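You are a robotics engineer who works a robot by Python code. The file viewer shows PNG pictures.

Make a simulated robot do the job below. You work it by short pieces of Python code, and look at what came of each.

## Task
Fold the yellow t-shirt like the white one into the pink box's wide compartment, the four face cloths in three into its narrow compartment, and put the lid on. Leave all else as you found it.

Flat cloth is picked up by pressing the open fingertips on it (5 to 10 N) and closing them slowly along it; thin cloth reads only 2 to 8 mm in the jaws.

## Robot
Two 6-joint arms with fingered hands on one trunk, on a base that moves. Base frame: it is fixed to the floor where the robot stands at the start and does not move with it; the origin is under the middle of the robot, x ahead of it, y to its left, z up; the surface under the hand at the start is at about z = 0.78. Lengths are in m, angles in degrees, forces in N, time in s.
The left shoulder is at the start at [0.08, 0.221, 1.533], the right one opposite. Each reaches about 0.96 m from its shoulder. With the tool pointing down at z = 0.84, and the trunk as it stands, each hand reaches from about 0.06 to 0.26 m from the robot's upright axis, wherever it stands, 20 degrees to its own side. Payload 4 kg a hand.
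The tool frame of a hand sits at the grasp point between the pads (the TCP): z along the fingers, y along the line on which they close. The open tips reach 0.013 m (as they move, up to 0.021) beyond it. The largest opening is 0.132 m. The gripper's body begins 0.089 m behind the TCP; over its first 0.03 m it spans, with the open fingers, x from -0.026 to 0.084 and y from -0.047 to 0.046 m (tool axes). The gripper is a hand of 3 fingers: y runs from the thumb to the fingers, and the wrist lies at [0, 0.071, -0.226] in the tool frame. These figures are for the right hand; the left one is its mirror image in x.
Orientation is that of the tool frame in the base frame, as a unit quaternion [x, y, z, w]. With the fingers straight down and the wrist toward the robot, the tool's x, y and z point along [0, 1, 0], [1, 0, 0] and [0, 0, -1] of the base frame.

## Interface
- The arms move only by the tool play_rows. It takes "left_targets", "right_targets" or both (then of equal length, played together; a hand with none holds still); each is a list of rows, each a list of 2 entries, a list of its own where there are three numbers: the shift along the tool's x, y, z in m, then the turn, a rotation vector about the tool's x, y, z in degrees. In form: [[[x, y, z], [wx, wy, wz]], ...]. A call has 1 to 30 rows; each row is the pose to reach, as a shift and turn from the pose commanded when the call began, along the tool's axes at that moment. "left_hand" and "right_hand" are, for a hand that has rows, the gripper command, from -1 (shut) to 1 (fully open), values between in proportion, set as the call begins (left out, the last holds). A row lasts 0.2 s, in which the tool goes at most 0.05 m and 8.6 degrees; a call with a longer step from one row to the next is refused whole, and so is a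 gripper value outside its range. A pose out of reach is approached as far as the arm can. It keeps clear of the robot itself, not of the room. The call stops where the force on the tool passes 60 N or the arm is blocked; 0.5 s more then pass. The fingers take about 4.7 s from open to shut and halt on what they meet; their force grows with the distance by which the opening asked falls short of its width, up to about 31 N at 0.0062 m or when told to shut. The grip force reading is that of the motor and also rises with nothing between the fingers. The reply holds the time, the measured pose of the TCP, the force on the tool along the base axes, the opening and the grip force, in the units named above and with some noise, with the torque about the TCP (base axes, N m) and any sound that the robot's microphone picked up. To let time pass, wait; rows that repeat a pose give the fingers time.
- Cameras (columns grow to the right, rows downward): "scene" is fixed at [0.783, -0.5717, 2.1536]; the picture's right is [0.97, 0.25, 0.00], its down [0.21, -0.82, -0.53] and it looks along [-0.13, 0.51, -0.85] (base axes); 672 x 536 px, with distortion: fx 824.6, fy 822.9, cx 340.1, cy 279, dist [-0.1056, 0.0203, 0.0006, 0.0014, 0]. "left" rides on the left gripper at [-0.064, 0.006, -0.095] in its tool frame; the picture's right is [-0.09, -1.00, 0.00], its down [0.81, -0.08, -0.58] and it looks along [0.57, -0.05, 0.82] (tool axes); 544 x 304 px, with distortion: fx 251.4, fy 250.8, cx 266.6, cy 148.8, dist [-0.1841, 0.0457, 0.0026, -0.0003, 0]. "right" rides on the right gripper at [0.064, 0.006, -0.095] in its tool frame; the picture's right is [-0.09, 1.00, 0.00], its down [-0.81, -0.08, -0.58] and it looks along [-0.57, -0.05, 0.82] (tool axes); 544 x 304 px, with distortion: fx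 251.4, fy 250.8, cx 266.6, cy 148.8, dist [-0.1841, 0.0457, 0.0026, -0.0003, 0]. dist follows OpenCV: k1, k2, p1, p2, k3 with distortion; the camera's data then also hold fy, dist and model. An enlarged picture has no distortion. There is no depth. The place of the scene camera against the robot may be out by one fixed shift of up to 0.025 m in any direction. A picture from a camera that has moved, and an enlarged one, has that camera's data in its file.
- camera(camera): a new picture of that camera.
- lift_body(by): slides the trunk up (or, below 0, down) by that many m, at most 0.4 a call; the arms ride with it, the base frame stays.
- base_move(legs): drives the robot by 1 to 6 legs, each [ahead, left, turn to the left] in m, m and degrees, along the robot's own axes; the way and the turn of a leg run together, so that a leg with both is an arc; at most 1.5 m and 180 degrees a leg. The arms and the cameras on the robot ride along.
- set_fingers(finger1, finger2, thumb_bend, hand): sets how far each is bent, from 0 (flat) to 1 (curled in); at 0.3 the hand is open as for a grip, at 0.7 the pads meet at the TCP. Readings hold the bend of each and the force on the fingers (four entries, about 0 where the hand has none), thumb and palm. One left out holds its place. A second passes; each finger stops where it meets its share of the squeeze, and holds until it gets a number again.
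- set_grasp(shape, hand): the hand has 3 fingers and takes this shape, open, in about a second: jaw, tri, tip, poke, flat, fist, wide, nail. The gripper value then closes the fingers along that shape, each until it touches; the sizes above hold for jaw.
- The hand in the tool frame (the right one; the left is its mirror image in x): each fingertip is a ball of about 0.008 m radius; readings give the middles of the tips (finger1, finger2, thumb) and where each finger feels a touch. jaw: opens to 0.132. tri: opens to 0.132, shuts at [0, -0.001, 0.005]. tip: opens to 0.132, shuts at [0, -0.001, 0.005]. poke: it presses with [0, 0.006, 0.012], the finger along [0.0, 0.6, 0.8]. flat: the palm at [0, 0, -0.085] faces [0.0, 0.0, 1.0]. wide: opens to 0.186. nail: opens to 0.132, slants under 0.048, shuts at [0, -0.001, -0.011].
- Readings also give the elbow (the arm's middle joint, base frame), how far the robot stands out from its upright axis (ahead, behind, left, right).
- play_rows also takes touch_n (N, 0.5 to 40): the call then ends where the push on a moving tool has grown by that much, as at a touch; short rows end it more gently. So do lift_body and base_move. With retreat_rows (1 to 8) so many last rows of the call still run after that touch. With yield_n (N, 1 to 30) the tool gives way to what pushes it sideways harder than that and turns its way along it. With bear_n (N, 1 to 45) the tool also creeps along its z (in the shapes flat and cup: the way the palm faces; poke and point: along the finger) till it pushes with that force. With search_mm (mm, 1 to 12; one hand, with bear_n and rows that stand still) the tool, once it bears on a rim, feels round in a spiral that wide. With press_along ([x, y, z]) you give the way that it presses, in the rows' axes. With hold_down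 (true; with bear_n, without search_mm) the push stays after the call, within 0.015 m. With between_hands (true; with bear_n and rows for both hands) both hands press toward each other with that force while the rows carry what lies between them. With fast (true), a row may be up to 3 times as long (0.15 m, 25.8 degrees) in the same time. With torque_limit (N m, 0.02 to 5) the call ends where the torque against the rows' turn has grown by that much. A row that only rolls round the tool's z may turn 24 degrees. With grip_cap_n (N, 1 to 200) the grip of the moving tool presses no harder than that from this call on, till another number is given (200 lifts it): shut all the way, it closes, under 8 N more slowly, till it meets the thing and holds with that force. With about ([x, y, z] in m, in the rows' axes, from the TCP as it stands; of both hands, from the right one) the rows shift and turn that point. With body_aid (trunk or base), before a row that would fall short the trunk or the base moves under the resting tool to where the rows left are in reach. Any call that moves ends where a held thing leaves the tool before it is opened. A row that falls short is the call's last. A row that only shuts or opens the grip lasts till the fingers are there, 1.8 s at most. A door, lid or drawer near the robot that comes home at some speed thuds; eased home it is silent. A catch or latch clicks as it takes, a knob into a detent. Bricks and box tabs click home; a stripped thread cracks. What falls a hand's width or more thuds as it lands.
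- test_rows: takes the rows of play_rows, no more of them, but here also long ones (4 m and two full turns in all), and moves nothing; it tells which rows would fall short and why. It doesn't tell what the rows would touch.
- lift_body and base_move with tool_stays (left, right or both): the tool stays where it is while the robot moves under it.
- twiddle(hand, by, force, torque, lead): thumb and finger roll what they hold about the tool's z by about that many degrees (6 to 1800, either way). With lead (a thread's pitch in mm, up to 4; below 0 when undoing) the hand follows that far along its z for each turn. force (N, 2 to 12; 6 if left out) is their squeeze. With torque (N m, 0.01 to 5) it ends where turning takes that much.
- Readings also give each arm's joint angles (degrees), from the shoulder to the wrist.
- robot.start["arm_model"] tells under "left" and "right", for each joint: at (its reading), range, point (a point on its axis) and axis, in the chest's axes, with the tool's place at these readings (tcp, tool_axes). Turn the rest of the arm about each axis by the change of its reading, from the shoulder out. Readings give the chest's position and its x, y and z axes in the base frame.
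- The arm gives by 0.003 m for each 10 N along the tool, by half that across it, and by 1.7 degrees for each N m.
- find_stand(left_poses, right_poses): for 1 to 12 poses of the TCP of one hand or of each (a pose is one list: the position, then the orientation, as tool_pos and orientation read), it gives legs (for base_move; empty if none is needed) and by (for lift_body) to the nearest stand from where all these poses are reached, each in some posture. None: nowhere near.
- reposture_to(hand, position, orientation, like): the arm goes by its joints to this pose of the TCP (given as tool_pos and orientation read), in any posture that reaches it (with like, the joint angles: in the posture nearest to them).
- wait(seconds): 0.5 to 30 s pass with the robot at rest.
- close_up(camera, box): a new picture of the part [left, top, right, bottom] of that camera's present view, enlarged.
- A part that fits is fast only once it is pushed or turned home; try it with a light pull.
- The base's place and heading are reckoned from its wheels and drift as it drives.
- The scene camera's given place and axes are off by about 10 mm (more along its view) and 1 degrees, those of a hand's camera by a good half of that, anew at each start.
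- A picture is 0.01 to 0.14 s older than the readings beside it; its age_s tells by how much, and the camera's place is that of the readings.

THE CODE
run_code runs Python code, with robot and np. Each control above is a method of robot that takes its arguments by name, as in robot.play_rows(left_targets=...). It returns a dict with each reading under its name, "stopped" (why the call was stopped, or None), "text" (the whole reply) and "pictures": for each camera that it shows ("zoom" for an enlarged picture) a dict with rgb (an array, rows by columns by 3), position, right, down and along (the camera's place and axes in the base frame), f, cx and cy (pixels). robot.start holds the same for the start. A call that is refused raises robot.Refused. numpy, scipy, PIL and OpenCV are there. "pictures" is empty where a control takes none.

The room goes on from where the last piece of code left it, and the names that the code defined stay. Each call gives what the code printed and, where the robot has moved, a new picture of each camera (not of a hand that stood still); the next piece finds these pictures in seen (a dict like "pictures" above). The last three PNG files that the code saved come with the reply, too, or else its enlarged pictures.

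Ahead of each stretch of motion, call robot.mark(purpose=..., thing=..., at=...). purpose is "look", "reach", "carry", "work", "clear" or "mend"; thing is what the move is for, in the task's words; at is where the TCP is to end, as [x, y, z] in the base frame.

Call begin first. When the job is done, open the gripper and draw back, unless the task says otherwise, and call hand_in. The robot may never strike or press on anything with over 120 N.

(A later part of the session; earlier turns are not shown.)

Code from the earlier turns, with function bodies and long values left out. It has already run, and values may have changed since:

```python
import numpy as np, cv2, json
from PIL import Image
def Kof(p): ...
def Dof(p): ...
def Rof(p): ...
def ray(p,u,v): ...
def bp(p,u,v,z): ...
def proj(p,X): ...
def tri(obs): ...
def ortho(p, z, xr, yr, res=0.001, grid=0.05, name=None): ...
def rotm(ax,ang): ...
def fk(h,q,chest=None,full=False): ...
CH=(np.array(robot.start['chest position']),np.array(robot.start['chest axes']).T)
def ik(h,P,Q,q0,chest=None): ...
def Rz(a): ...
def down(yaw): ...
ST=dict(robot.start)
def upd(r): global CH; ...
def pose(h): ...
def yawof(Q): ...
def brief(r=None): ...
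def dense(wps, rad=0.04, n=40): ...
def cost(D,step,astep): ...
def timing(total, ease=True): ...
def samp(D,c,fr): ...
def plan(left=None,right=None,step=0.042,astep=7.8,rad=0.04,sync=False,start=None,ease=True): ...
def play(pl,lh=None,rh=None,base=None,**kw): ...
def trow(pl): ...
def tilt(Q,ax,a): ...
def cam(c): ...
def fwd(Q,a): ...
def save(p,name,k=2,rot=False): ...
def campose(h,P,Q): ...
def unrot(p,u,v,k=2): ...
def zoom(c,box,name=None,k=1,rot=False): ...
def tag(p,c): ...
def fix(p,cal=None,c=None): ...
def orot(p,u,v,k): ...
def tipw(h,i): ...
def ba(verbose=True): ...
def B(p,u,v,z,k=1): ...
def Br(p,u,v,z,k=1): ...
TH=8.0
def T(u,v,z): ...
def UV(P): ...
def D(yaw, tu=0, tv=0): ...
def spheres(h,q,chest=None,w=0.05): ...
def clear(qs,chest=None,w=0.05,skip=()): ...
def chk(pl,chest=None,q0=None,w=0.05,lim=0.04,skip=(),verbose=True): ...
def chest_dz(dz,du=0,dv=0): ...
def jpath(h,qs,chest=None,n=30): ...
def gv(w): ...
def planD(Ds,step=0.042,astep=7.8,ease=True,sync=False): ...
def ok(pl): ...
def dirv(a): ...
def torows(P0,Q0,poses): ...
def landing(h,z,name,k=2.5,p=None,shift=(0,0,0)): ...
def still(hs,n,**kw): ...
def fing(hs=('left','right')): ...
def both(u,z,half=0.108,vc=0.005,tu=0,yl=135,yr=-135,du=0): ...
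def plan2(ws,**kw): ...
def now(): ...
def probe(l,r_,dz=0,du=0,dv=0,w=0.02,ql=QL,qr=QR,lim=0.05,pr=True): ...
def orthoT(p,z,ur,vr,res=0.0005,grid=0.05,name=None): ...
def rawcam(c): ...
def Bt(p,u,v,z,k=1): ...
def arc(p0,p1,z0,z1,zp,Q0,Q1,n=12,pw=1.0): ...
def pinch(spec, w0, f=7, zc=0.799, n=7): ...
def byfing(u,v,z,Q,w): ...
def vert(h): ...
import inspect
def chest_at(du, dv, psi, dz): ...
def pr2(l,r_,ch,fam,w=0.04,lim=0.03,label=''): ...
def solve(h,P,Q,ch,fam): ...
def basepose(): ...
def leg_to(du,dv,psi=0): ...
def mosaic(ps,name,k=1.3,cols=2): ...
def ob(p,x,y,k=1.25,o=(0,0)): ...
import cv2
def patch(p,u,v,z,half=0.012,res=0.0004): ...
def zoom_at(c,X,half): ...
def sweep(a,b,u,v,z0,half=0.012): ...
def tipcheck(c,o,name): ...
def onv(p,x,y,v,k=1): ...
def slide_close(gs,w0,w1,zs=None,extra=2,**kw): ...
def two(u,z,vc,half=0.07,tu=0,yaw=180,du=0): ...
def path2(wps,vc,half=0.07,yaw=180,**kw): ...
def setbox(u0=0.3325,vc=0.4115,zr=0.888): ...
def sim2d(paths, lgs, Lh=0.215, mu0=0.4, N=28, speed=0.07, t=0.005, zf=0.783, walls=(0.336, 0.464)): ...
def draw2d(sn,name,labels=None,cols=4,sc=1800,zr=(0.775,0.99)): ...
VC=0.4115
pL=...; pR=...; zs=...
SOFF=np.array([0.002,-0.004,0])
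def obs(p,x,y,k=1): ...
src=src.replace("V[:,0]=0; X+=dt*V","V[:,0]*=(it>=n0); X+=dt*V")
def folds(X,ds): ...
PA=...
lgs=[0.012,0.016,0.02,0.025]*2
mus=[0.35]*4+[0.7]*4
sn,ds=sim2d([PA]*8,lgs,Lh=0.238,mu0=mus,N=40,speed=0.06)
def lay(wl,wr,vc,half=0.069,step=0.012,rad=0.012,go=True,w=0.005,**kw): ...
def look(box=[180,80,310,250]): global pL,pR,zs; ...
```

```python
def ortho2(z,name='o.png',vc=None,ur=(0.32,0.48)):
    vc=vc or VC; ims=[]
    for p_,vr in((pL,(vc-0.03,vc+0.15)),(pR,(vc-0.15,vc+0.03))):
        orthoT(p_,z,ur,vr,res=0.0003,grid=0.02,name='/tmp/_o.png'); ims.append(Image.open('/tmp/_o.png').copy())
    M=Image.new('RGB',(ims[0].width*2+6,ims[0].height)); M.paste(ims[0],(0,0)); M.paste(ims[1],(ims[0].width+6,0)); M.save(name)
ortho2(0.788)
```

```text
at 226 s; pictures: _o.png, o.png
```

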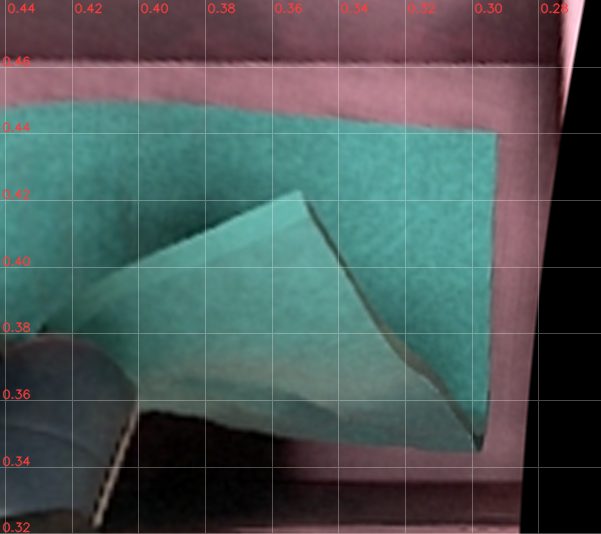

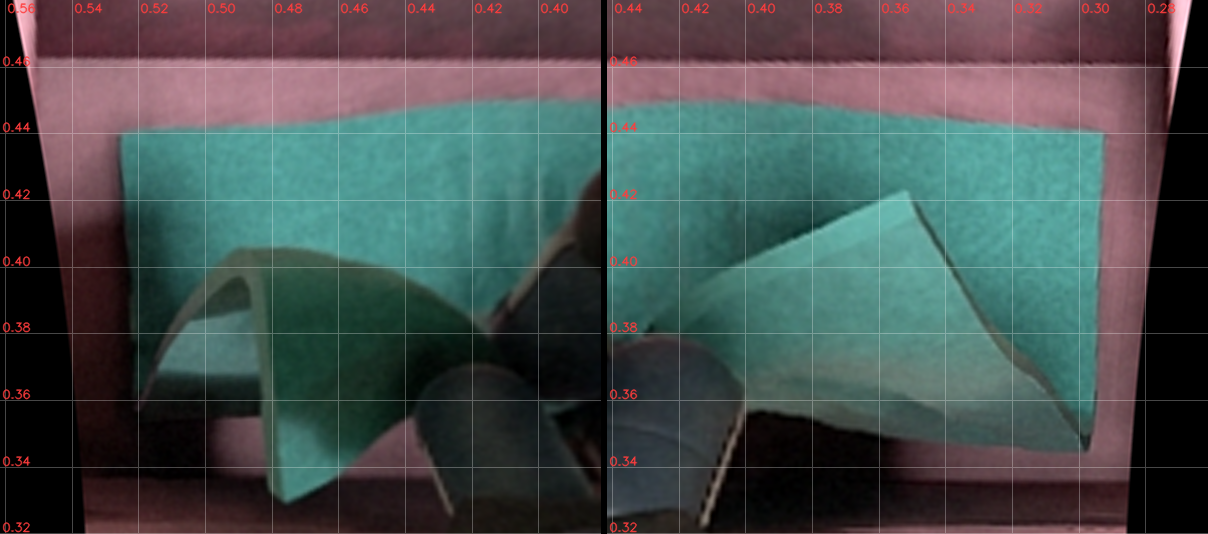

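```python
R1=[(0.444,1.037,0),(0.442,1.022,0),(0.405,1.009,0),(0.37,0.976,0),(0.36,0.946,0)]
L1=[(0.444,1.010,0),(0.442,0.995,0),(0.405,0.982,0),(0.37,0.949,0),(0.36,0.921,0)]
L2=[(0.39,0.90,8),(0.428,0.882,18),(0.438,0.862,24)]; L3=[(0.42,0.843,8),(0.392,0.824,-15)]
R2=[(0.39,0.927,8),(0.433,0.907,18),(0.446,0.886,24)]; R3=[(0.423,0.862,6),(0.376,0.83,-25)]
lgs=[0.012,0.015,0.018,0.021]*2
sn,ds=sim2d([R1+R2+R3]*4+[L1+L2+L3]*4,lgs,Lh=[0.238]*4+[0.211]*4,mu0=0.4,N=40,speed=0.06)
for b in range(8): print(lgs[b],folds(sn[-1,b],ds[b]))
draw2d(sn[3:],'s.png',['%s'%x for x in lgs],zr=(0.775,0.96))
pl=lay(L2+L3,R2+R3,VC,go=False); print(ok(pl))
```

```text
0.012 bot 0.079 mid 0.073 top 0.085 | edge 0.448 near 0.368 far 0.439 topedge 0.357 h 0.013
0.015 bot 0.085 mid 0.067 top 0.085 | edge 0.450 near 0.365 far 0.429 topedge 0.349 h 0.019
0.018 bot 0.092 mid 0.073 top 0.073 | edge 0.454 near 0.364 far 0.429 topedge 0.362 h 0.024
0.021 bot 0.110 mid 0.128 top 0.000 | edge 0.456 near 0.353 far 0.462 topedge 0.462 h 0.032
0.012 bot 0.081 mid 0.065 top 0.065 | edge 0.446 near 0.366 far 0.429 topedge 0.370 h 0.017
0.015 bot 0.081 mid 0.081 top 0.049 | edge 0.445 near 0.366 far 0.439 topedge 0.395 h 0.020
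0.018 bot 0.087 mid 0.124 top 0.000 | edge 0.444 near 0.360 far 0.462 topedge 0.462 h 0.028
0.021 bot 0.097 mid 0.114 top 0.000 | edge 0.444 near 0.350 far 0.455 topedge 0.455 h 0.020
left rows 18 err 0.0000@7 dq 11 end [ -28.   -3.   83.  -14.  -58. -147.] min [ -38.  -17.   83.  -61.  -61. -147.] max [ -28.   -3.  110.  -14.  -38. -105.]
right rows 18 err 0.0000@16 dq 12 end [ -23.   -1.   82.   -6.  -67. -156.] min [ -33.  -19.   82.  -53.  -67. -156.] max [ -23.   -1.  116.   -6.  -36. -115.]
  close: {'l:bD': (0.001, 'fing', 12), 'r:bD': (0.003, 'tip', 9), 'r:bN': (0.01, 'fing', 17), 'l:bN': (0.017, 'fing', 17), 'l:bL': (0.019, 'cam', 17), 'r:bR': (0.02, 'cam', 17)}
True
at 226 s; pictures: scene, s.png
```

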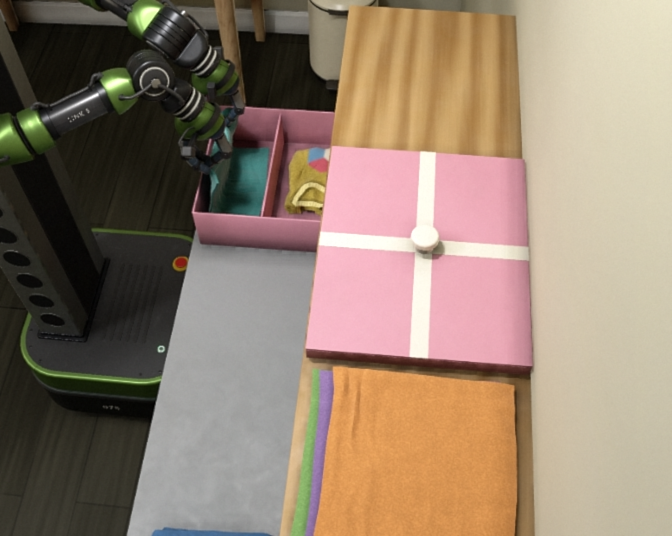

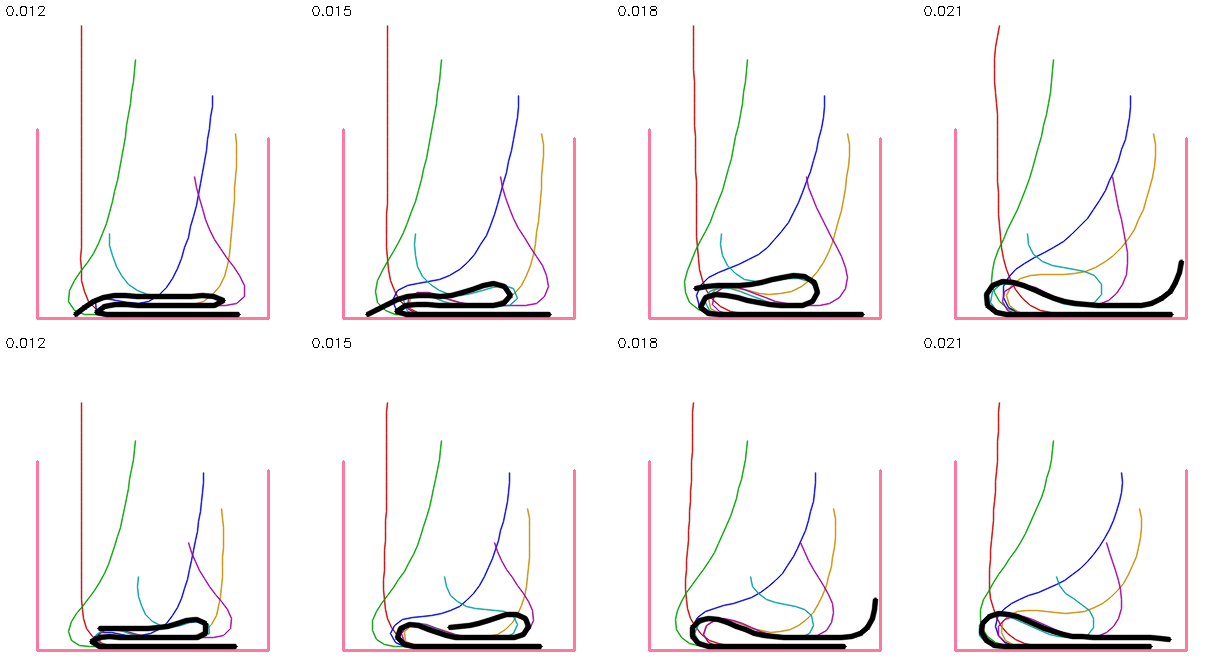

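```python
L2=[(0.395,0.911,8),(0.434,0.895,16),(0.434,0.866,24)]; L3=[(0.415,0.845,10),(0.39,0.826,-15)]
R2=[(0.40,0.936,8),(0.444,0.919,16),(0.442,0.891,24)]; R3=[(0.418,0.866,8),(0.376,0.832,-25)]
sn,ds=sim2d([R1+R2+R3]*4+[L1+L2+L3]*4,lgs,Lh=[0.238]*4+[0.211]*4,mu0=0.4,N=40,speed=0.06)
for b in range(8): print(lgs[b],folds(sn[-1,b],ds[b]),'| held',folds(sn[-2,b],ds[b])[:32])
draw2d(sn[3:],'s.png',['%s'%x for x in lgs],zr=(0.775,0.96))
pl=lay(L2+L3,R2+R3,VC,go=False); print(ok(pl))
```

```text
0.012 bot 0.073 mid 0.073 top 0.092 | edge 0.447 near 0.374 far 0.446 topedge 0.356 h 0.013 | held bot 0.073 mid 0.073 top 0.092 | 
0.015 bot 0.079 mid 0.067 top 0.092 | edge 0.450 near 0.372 far 0.436 topedge 0.351 h 0.019 | held bot 0.079 mid 0.067 top 0.092 | 
0.018 bot 0.092 mid 0.073 top 0.073 | edge 0.454 near 0.364 far 0.426 topedge 0.357 h 0.024 | held bot 0.092 mid 0.067 top 0.079 | 
0.021 bot 0.116 mid 0.122 top 0.000 | edge 0.456 near 0.341 far 0.449 topedge 0.449 h 0.020 | held bot 0.116 mid 0.079 top 0.043 | 
0.012 bot 0.070 mid 0.070 top 0.070 | edge 0.446 near 0.376 far 0.441 topedge 0.372 h 0.016 | held bot 0.070 mid 0.070 top 0.070 | 
0.015 bot 0.081 mid 0.076 top 0.054 | edge 0.445 near 0.370 far 0.438 topedge 0.387 h 0.019 | held bot 0.076 mid 0.076 top 0.060 | 
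0.018 bot 0.092 mid 0.119 top 0.000 | edge 0.444 near 0.357 far 0.462 topedge 0.462 h 0.026 | held bot 0.087 mid 0.076 top 0.049 | 
0.021 bot 0.103 mid 0.108 top 0.000 | edge 0.444 near 0.342 far 0.435 topedge 0.435 h 0.021 | held bot 0.103 mid 0.081 top 0.027 | 
left rows 19 err 0.0000@16 dq 9 end [ -28.   -3.   84.  -14.  -59. -147.] min [ -38.  -17.   84.  -61.  -61. -147.] max [ -28.   -3.  110.  -14.  -39. -105.]
right rows 19 err 0.0000@11 dq 10 end [ -23.   -1.   82.   -6.  -67. -156.] min [ -33.  -19.   82.  -53.  -67. -156.] max [ -23.   -1.  116.   -6.  -36. -116.]
  close: {'l:bD': (0.007, 'fing', 13), 'r:bD': (0.007, 'tip', 10), 'l:bN': (0.015, 'fing', 17), 'r:bN': (0.01, 'fing', 18)}
True
at 226 s; pictures: scene, s.png
```

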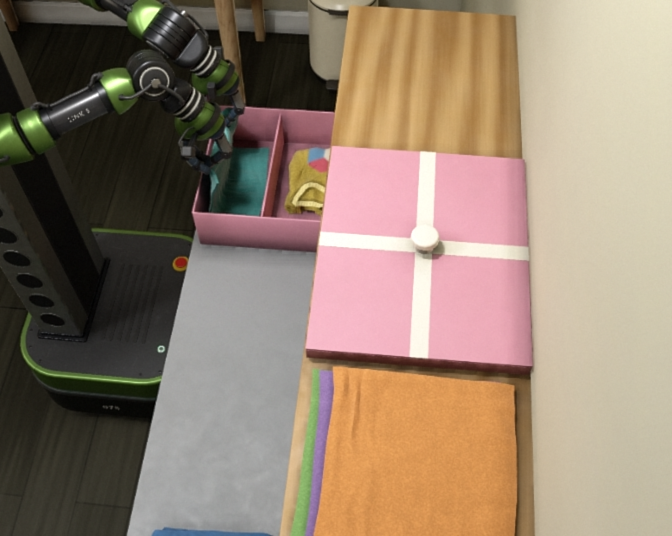

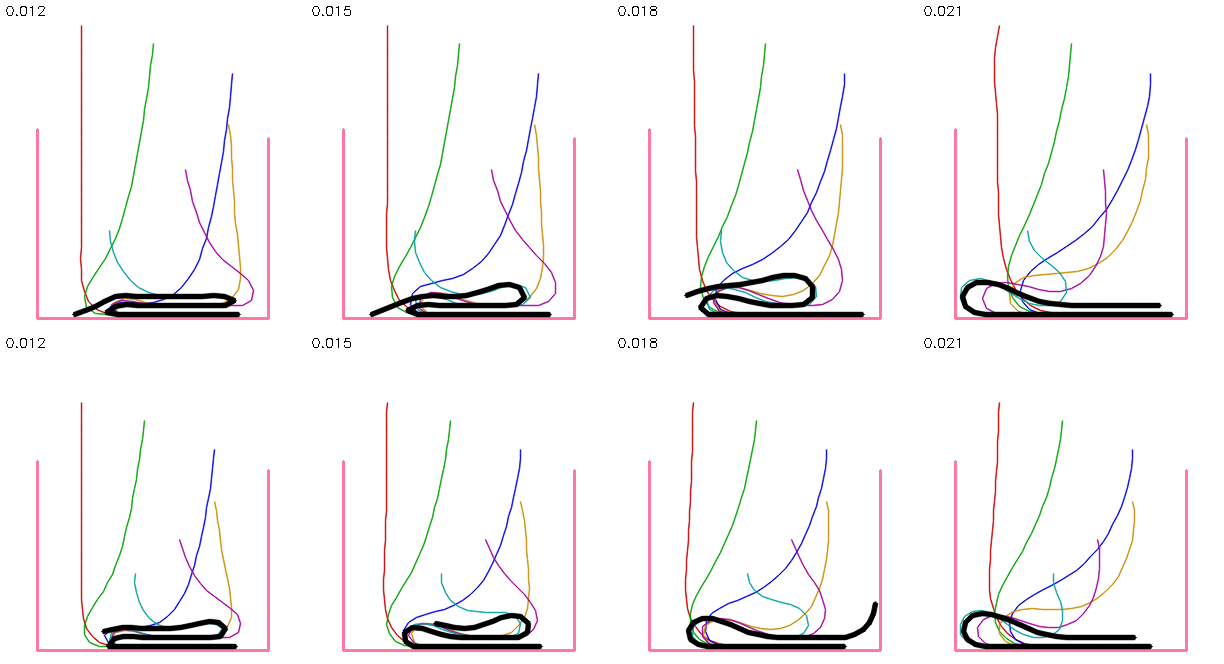

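```python
pl=lay(L2,R2,VC)
look(); ortho2(0.795)
```

```text
left rows 12 err 0.0000@8 dq 8 end [ -39.  -15.   91.  -65.  -39. -101.] min [ -39.  -17.   91.  -65.  -61. -136.] max [ -36.  -15.  110.  -27.  -39. -101.]
right rows 12 err 0.0000@10 dq 8 end [ -34.  -17.   98.  -58.  -35. -111.] min [ -34.  -19.   98.  -58.  -63. -143.] max [ -31.  -16.  116.  -23.  -35. -111.]
  close: {'l:bD': (0.007, 'tip', 11), 'r:bD': (0.005, 'tip', 11)}
t 229.5 None [([0.433, 0.48, 0.866], [-0.6, 0.3, 1.1], 0.0), ([0.442, 0.343, 0.891], [1.0, -0.7, 0.8], 0.0007)]
cell 979 552
at 230 s; pictures: scene, right, left, z.png, _o.png, o.png
```

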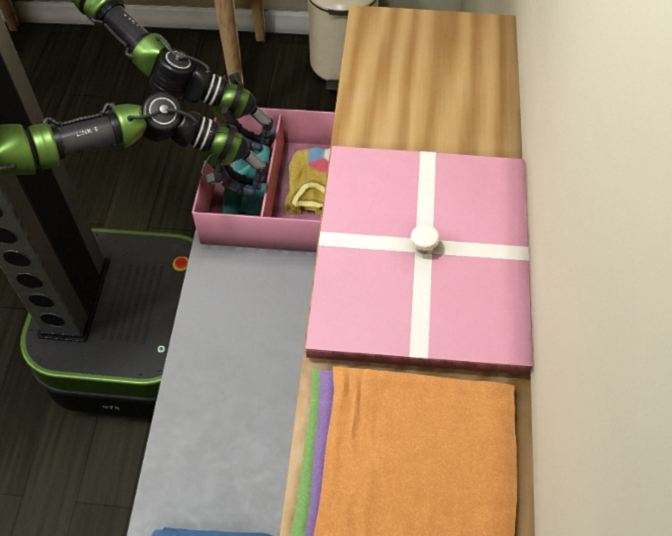

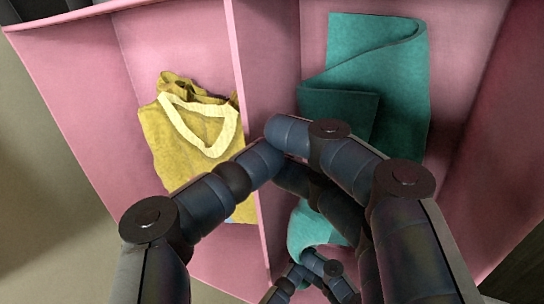

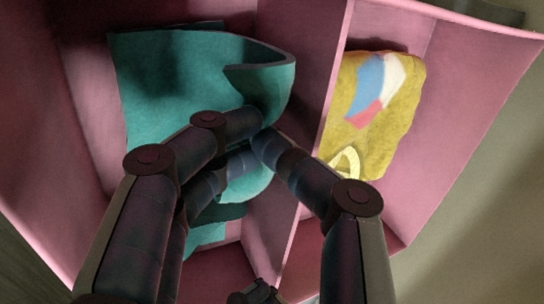

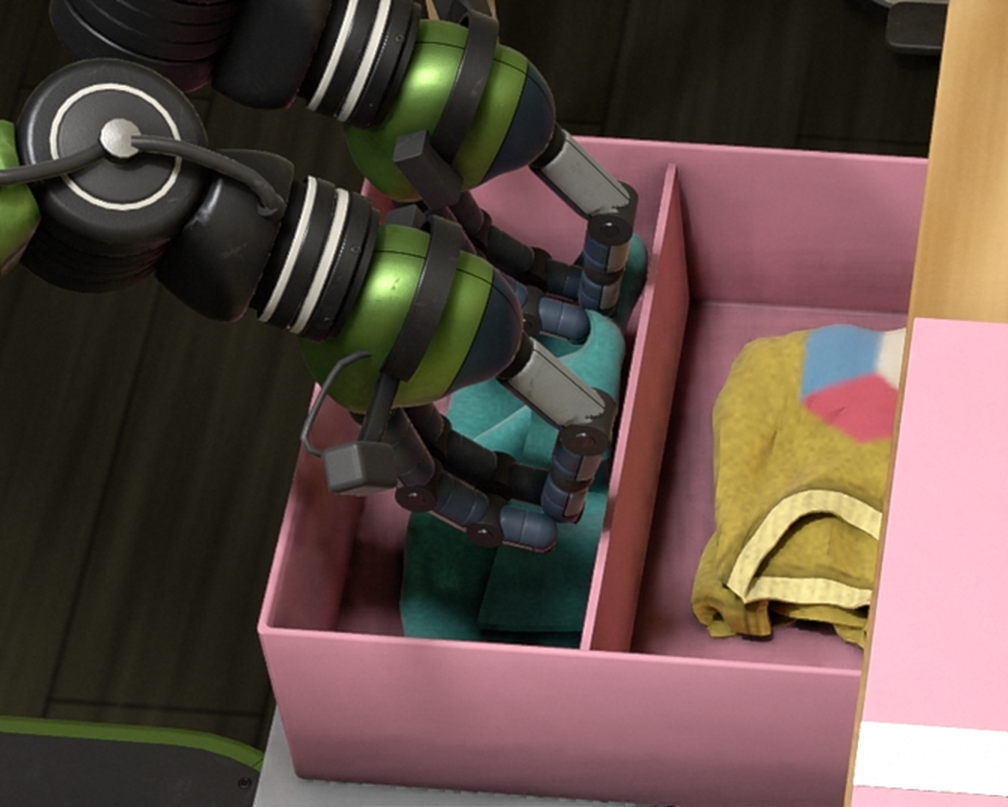

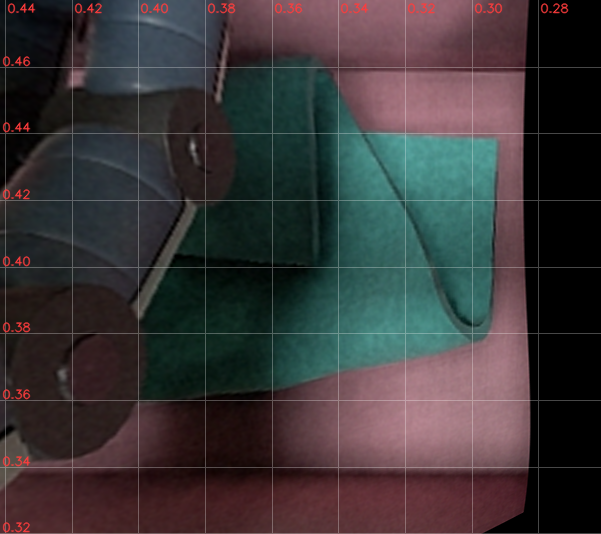

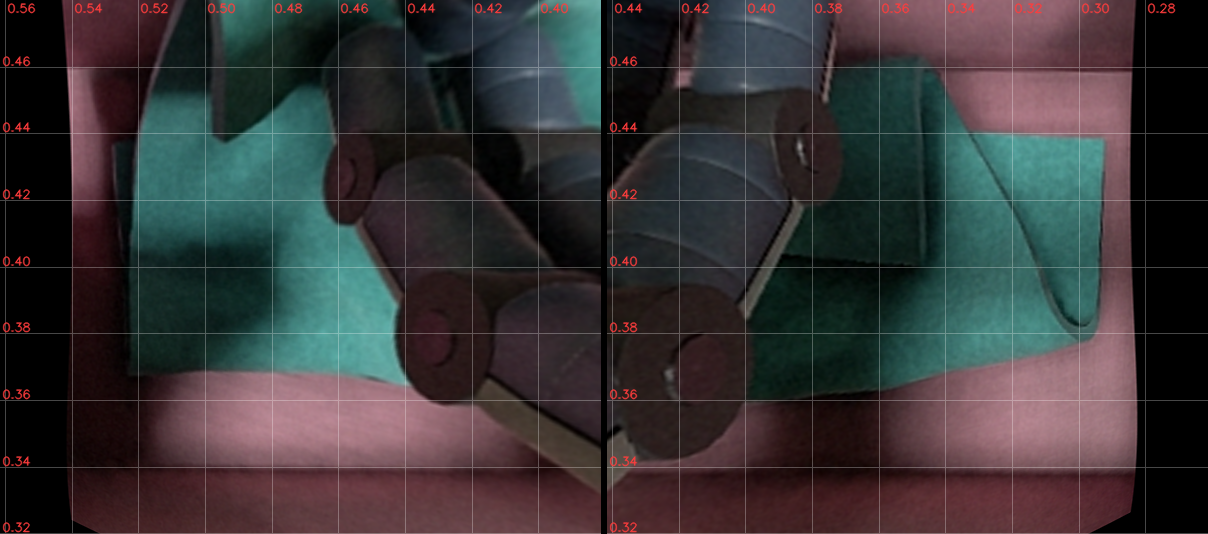

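```python
import os
def ortho2(z,name='o.png',vc=None,ur=(0.32,0.48)):
    vc=vc or VC; ims=[]
    for p_,vr in((pL,(vc-0.03,vc+0.15)),(pR,(vc-0.15,vc+0.03))):
        orthoT(p_,z,ur,vr,res=0.0003,grid=0.02,name=name); ims.append(Image.open(name).copy())
    M=Image.new('RGB',(ims[0].width*2+6,ims[0].height)); M.paste(ims[0],(0,0)); M.paste(ims[1],(ims[0].width+6,0)); M.save(name)
def bright(p,g=0.65):
    q=dict(p); q['rgb']=(255*(p['rgb']/255.)**g).astype(np.uint8); return q
a=zoom('right',[240,0,460,150]); b=zoom('right',[230,170,410,304]); c=zoom('left',[90,0,340,150]); d=zoom('left',[150,150,340,304])
mosaic([bright(x) for x in(a,b,c,d)],'m.png',1.25)
zs=zoom('scene',[205,135,285,225]); save(bright(zs),'z.png',1.5)
```

```text
cell 680 383
at 230 s; pictures: m.png, z.png
```

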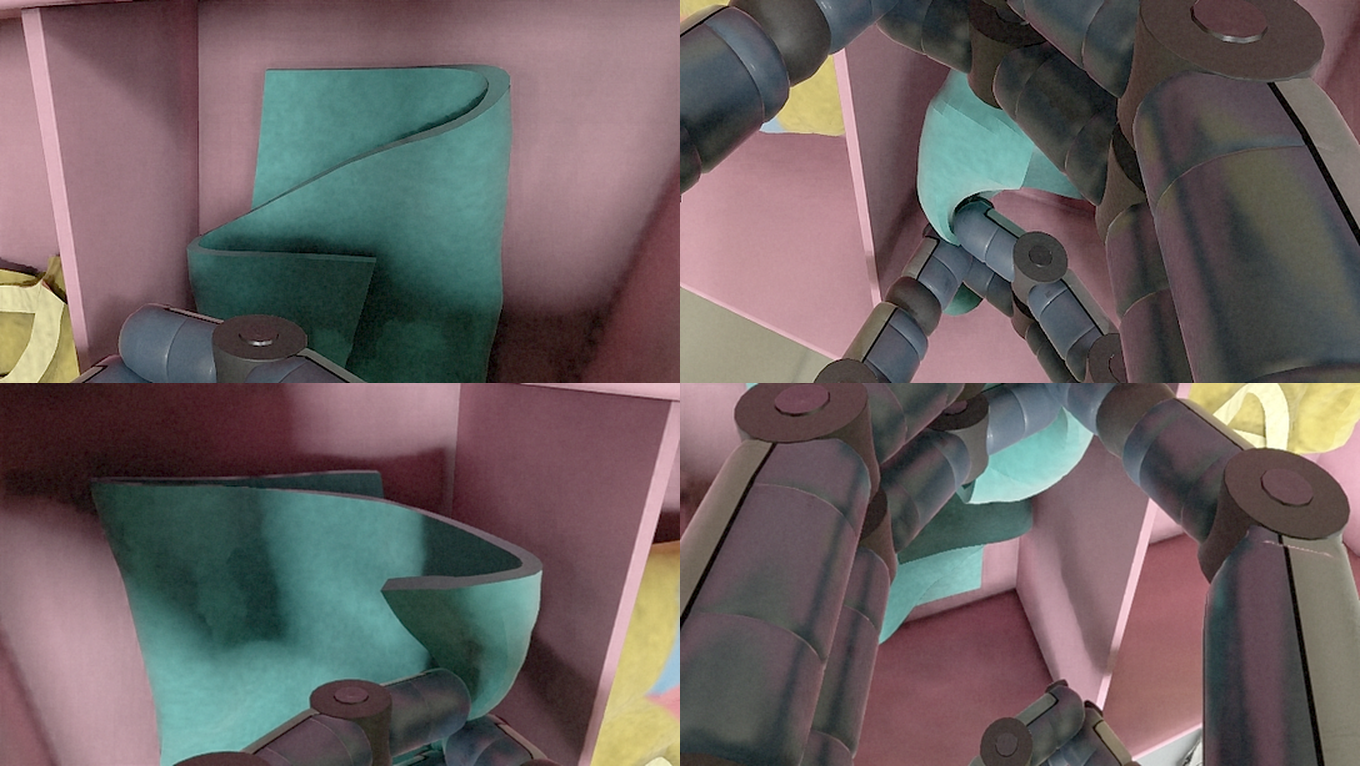

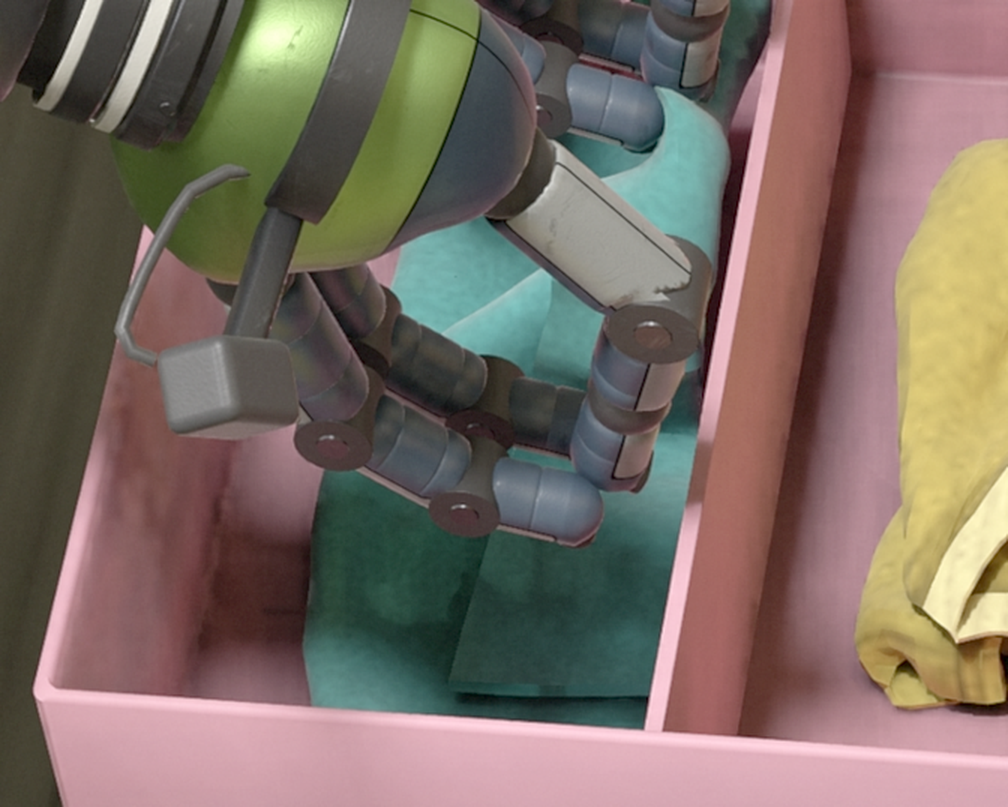

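```python
pl=plan(left=[(T(0.416,VC+0.071,0.845),D(180,10)),(T(0.401,VC+0.072,0.82),D(180,-4))],right=[(T(0.42,VC-0.069,0.875),D(180,10)),(T(0.40,VC-0.066,0.85),D(180,0))],sync=True,step=0.012,rad=0.012)
chk(pl,w=0.005,lim=0.02)
robot.mark(purpose='work',thing='face cloth',at=list(T(0.401,VC+0.072,0.82)))
if ok(pl):
    r=play(pl,rh=gv(0.032)); brief(r)
    pL=rawcam('left'); pR=rawcam('right')
    a=zoom('right',[130,0,420,190]); c=zoom('left',[120,0,410,190]); mosaic([bright(x) for x in(a,c)],'m.png',1.7,1)
    zs=zoom('scene',[195,125,295,235]); save(bright(zs),'z.png',1.5); ortho2(0.80)
```

```text
left rows 7 err 0.0000@2 dq 9 end [ -31.   -8.   86.  -24.  -49. -138.] min [ -38.  -15.   86.  -60.  -49. -138.] max [ -31.   -8.   92.  -24.  -39. -105.]
right rows 7 err 0.0000@2 dq 9 end [ -29.  -12.   94.  -25.  -49. -140.] min [ -33.  -17.   94.  -53.  -49. -140.] max [ -29.  -12.   98.  -25.  -37. -116.]
  close: {'l:bD': (0.006, 'fing', 3), 'r:bD': (0.007, 'tip', 0), 'l:bN': (0.017, 'fing', 6), 'r:bN': (0.014, 'fing', 6), 'l:bL': (0.017, 'cam', 6)}
t 231.7 stopped None
  left [0.3298, 0.535, 0.82] yaw -172.3 z [-0.07 -0.01 -1.  ] F [-0.4, -0.5, -0.6] w 0.0 gf 31.2 q [-30.5, -8.0, 0.0, 86.2, -23.3, -48.6, -138.6]
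  right [0.3479, 0.3975, 0.85] yaw -172.1 z [-0. -0. -1.] F [0.6, -0.1, 0.0] w 0.0306 gf 0.0 q [-29.5, -12.3, 0.0, 94.7, -24.7, -48.9, -139.9]
cell 924 521
at 232 s; pictures: scene, right, left, m.png, z.png, o.png
```

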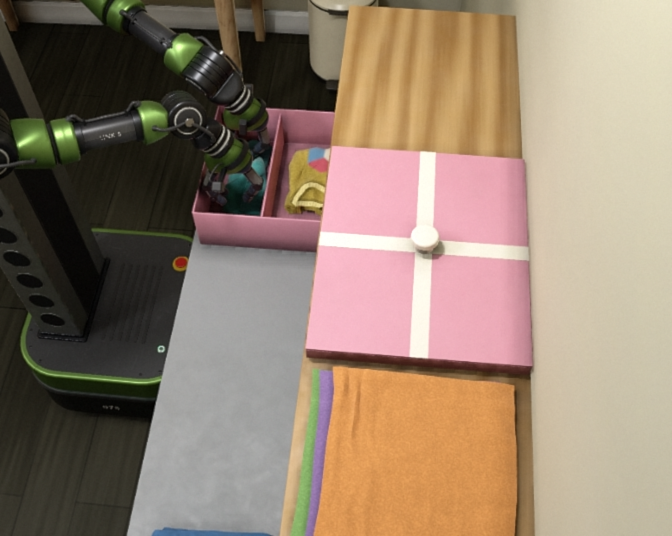

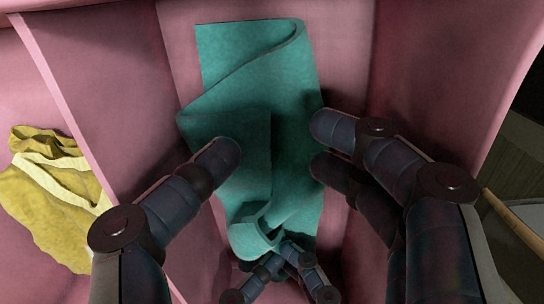

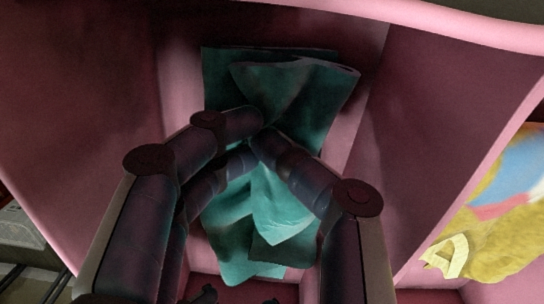

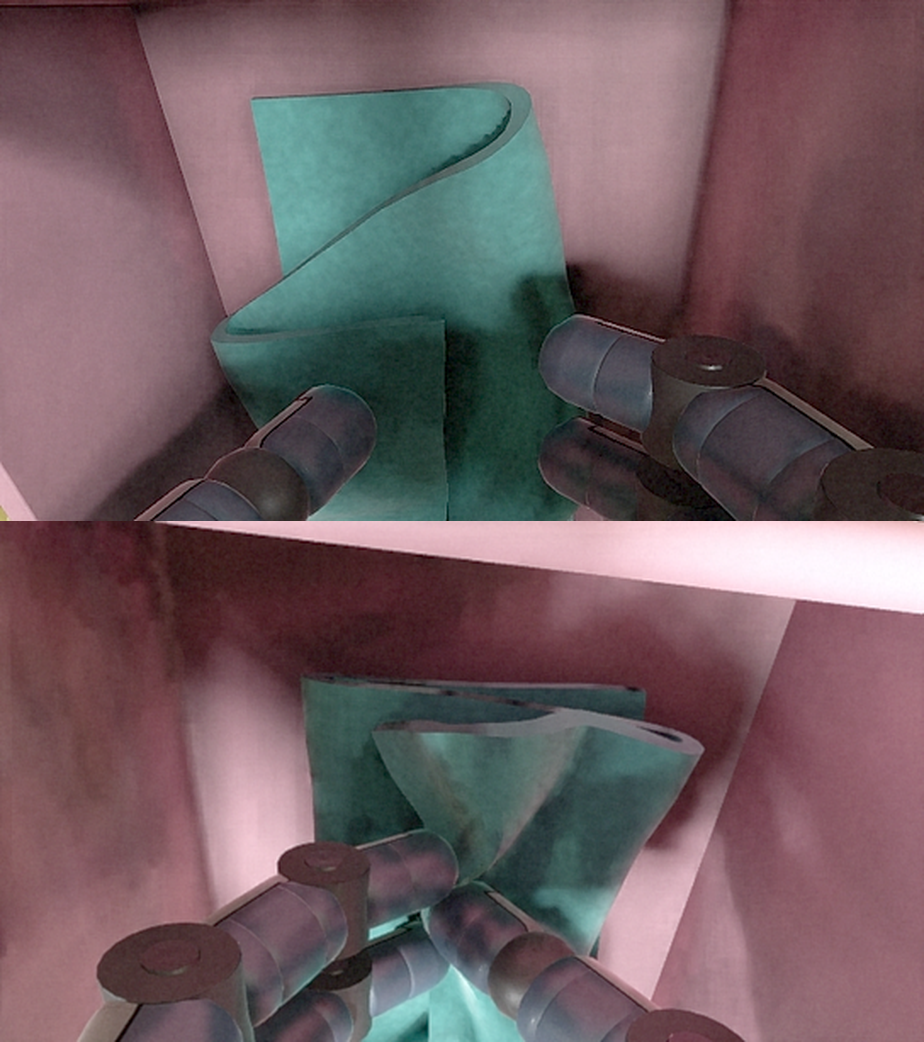

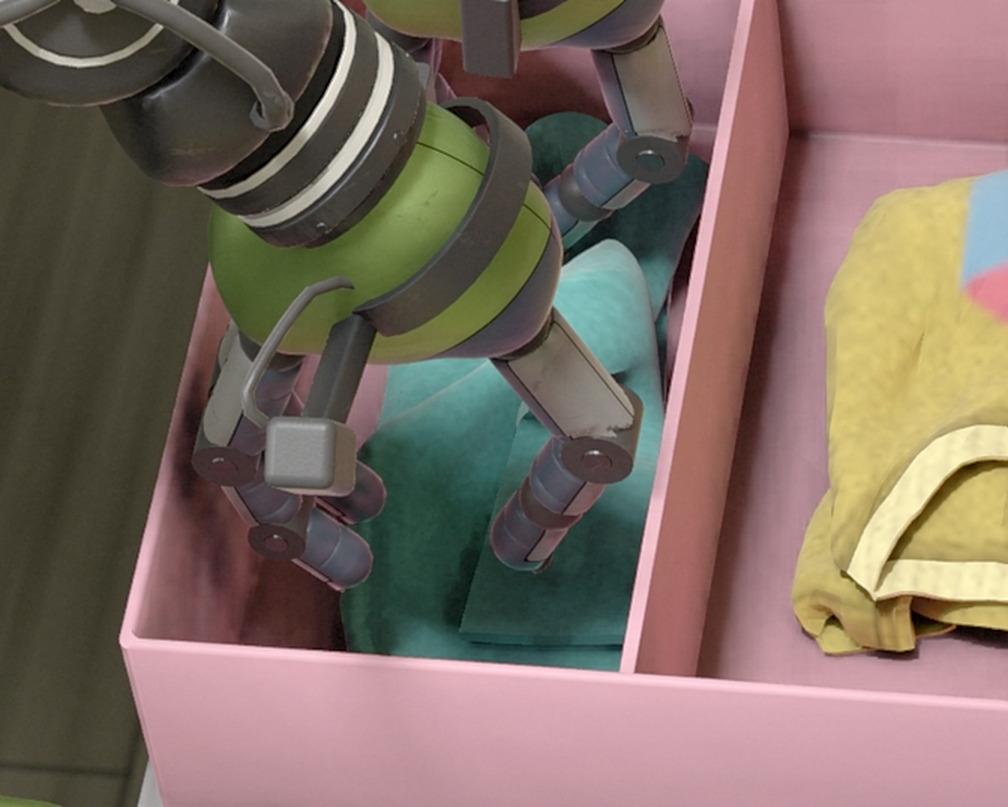

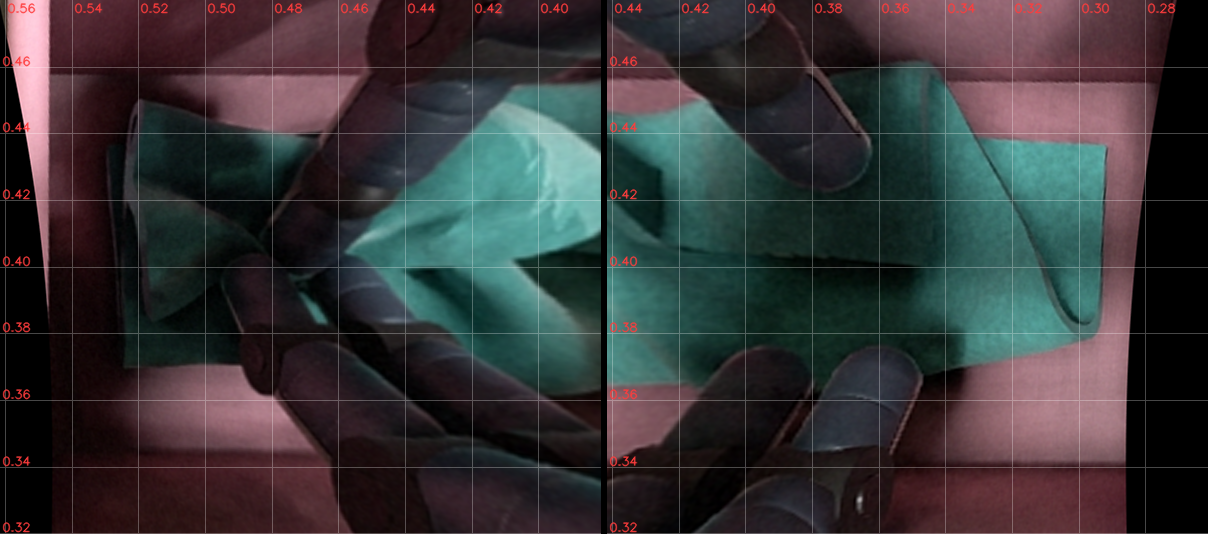

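```python
X,e=tri([ob(a,444,321,k=1.7),obs(zs,461,632,k=1.5)]); print('corner',UV(X).round(4),np.round(e,4))
print('knuckle R',[UV(bp(obs(zs,0,0)[0],643/1.5,415/1.5,zz)).round(4) for zz in(0.89,0.9)],[UV(bp(obs(zs,0,0)[0],193/1.5,450/1.5,zz)).round(4) for zz in(0.89,0.9)],UV(pose('right')[0]).round(4))
zr=zoom('right',[190,90,340,200]); zsc=zoom('scene',[222,180,268,216])
def sweepS(a,b,u,v,zs_,half=0.008):
    bq=dict(b); out=[]
    global fix
    best=(-1,)
    for z in zs_:
        A=patch(a,u,v,z,half)
        for du in np.arange(-0.005,0.0021,0.0005):
            c=(A*patch(b,u+du,v-SOFF[1],z,half)).mean()
            if c>best[0]: best=(c,z,du)
    return np.round(best,4)
for u,v in ((0.385,0.365),(0.412,0.36),(0.385,0.385),(0.44,0.355)):
    print(u,v,sweepS(zr,zsc,u,v,np.arange(0.785,0.83,0.0005)))
mosaic([bright(zr,0.55),bright(zsc,0.55)],'m.png',1.0)
for sp in (0.13,0.12,0.11,0.10):
    print(sp,ok({'left':[pose('left')],'right':[(T(0.41,0.4835-sp,0.812),D(180,8))]}))
```

```text
corner [0.4011 0.3521 0.7876] [0.0003 0.0003]
knuckle R [array([0.4632, 0.3547, 0.89  ]), array([0.4652, 0.3467, 0.9   ])] [array([0.3422, 0.332 , 0.89  ]), array([0.3452, 0.3242, 0.9   ])] [0.3998 0.3452 0.85  ]
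0.385 0.365 [ 0.8983  0.785  -0.0005]
0.412 0.36 [ 0.9172  0.789  -0.0025]
0.385 0.385 [0.7071 0.8295 0.002 ]
0.44 0.355 [ 0.8548  0.794  -0.0025]
cell 672 538
0.13 True
0.12 True
0.11 True
0.1 True
at 232 s; pictures: scene, m.png
```

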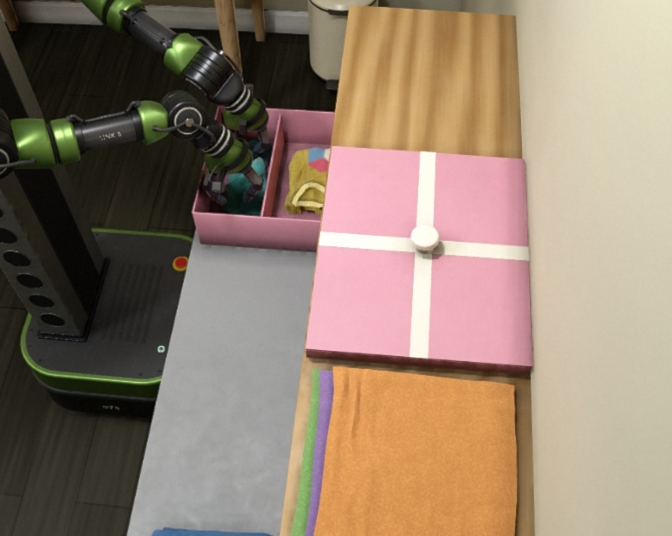

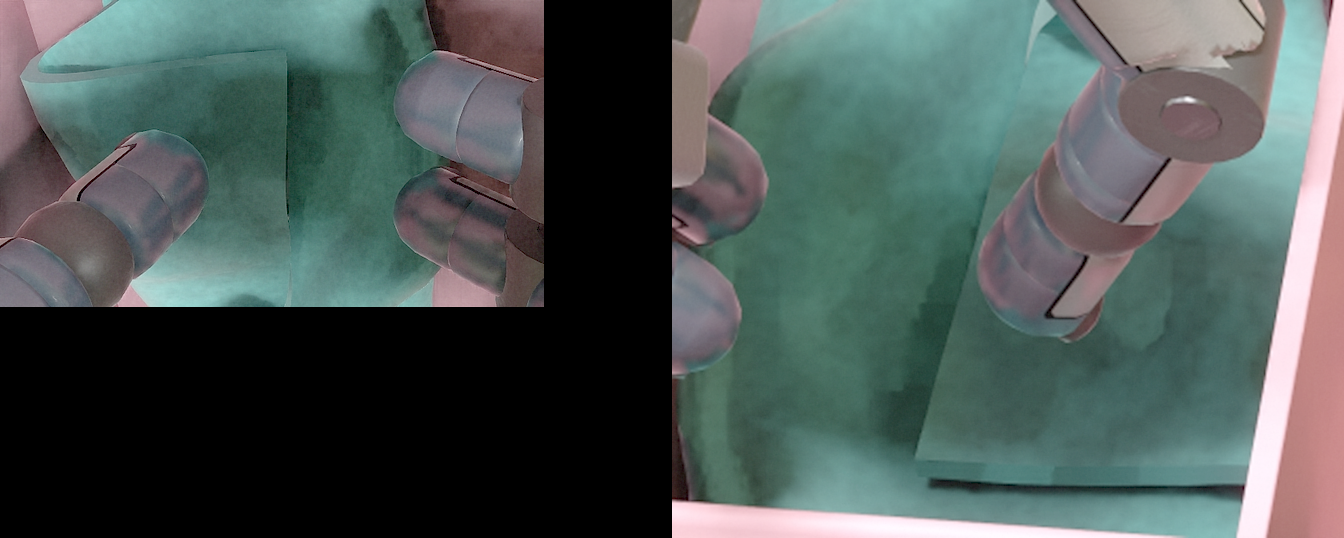

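```python
zl=zoom('left',[195,205,345,289]); mosaic([bright(zl,0.5),bright(zr,0.55)],'m.png',2,1)
for u,v in ((0.385,0.35),(0.415,0.358),(0.44,0.355),(0.41,0.305)):
    best=(-1,)
    for z_ in np.arange(0.783,0.82,0.0005):
        A=patch(zr if v>0.33 else pR,u,v,z_,0.008)
        for du in np.arange(-0.004,0.0041,0.0005):
            c=(A*patch(zl,u+du,v,z_,0.008)).mean()
            if c>best[0]: best=(c,z_,du)
    print(u,v,np.round(best,4))
```

```text
cell 1088 614
0.385 0.35 [0.7259 0.7975 0.0025]
0.415 0.358 [0.6842 0.8045 0.001 ]
0.44 0.355 [ 0.5113  0.803  -0.004 ]
0.41 0.305 [ 0.5566  0.807  -0.002 ]
at 232 s; pictures: m.png
```

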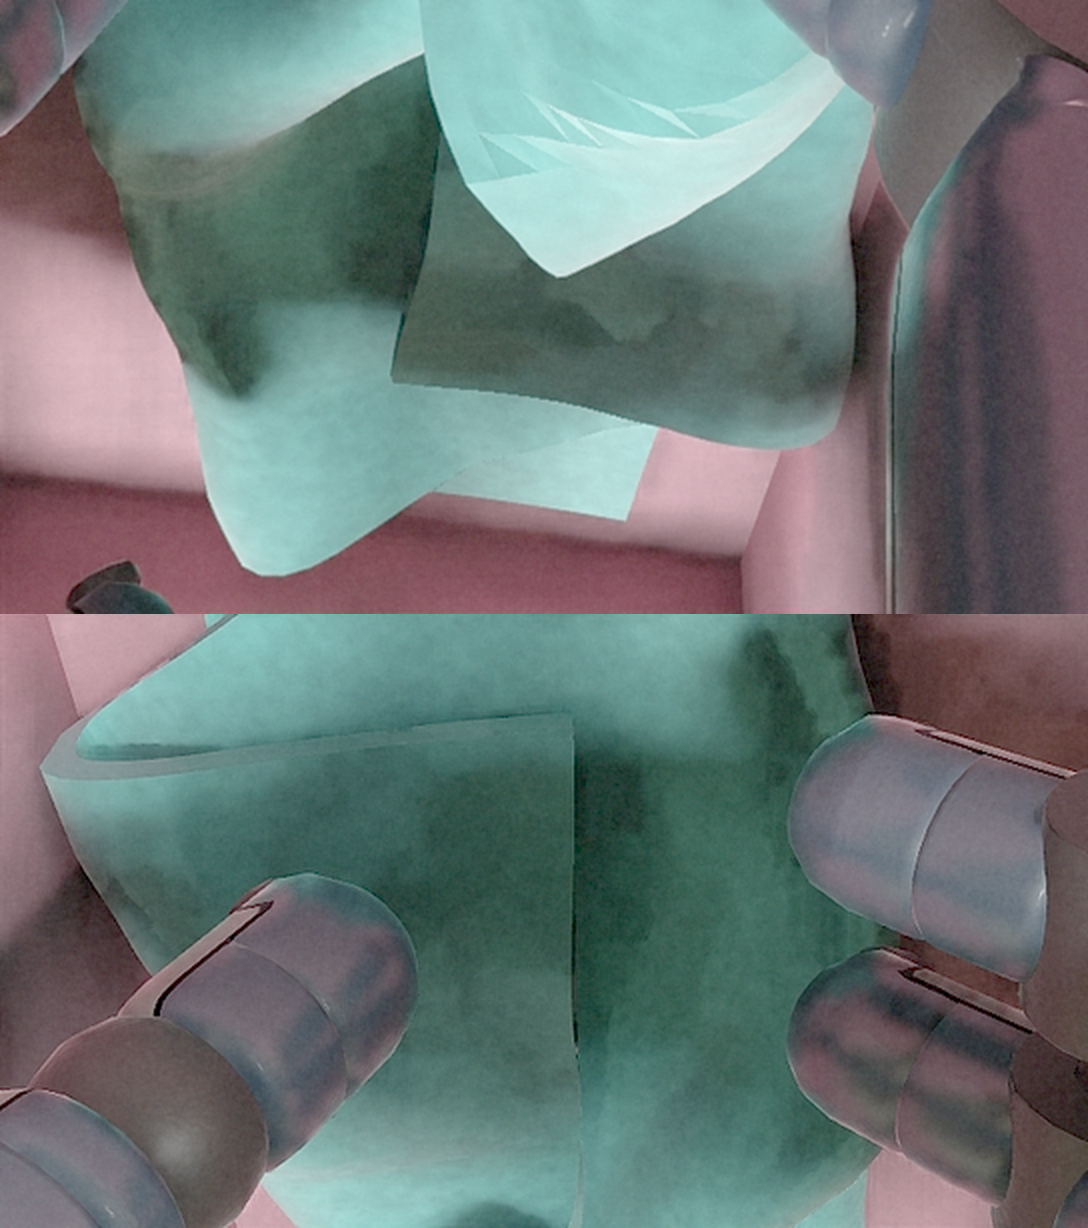

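```python
X,e=tri([ob(zl,391,381,k=2),ob(zr,573,735-614,k=2)]); print('top corner',UV(X).round(4),np.round(e,4))
X,e=tri([ob(zl,627,520,k=2),ob(a,252,99,k=1.7)]); print('bottom corner',UV(X).round(4),np.round(e,4))
X,e=tri([ob(zl,743,557,k=2),ob(a,136,8,k=1.7)]); print('floor corner',UV(X).round(4),np.round(e,4))
# wider knuckles in the clearance model, as measured
def spheres(h,q,chest=None,w=0.05):
    P,Q,pts=fk(h,q,chest,True); s=1 if h=='right' else -1; S=[]
    def seg(a,b,r0,r1,n,nm):
        for t in np.linspace(0,1,n): S.append((a+(b-a)*t,r0+(r1-r0)*t,nm))
    seg(pts[1],pts[3],0.06,0.06,7,'upper'); seg(pts[4],pts[5],0.05,0.042,7,'fore'); S.append((pts[5],0.055,'wrist'))
    seg(pts[6],P+Q@[0,0,-0.125],0.04,0.042,3,'hand'); S.append((P+Q@[0.066*s,0.006,-0.105],0.02,'cam'))
    yt=w/2+0.008; yk=0.052+0.25*w
    for x,sg in((0.012,1),(-0.012,1),(0,-1)):
        seg(P+Q@[x,sg*0.035,-0.09],P+Q@[x,sg*(yk-0.011),-0.045],0.011,0.011,3,'fing'); seg(P+Q@[x,sg*(yk-0.011),-0.045],P+Q@[x,sg*yt,0.005],0.011,0.008,4,'tip')
    return S
zs=zoom('scene',[195,125,295,235]); im=np.array(Image.fromarray(bright(zs)['rgb']).resize((1008,807),Image.LANCZOS)); qs_=obs(zs,0,0)[0]
for h,w in(('right',0.0306),('left',0.0)):
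    for C,rr,nm in spheres(h,np.array(ST[h+'_joint angles']),CH,w):
        if nm in('fing','tip','cam'):
            px=(proj(qs_,np.array([C]))[0]+.5)*1.5; d=(C-qs_['position'])@qs_['along']; cv2.circle(im,(int(px[0]),int(px[1])),int(1.5*qs_['f']*rr/d),(255,255,0),1,cv2.LINE_AA)
Image.fromarray(im).save('z.png')
```

```text
top corner [0.4012 0.3451 0.8036] [0.001 0.001]
bottom corner [0.4397 0.2928 0.792 ] [0.0012 0.0012]
floor corner [0.4615 0.2743 0.7865] [0.0014 0.0014]
at 232 s; pictures: z.png
```

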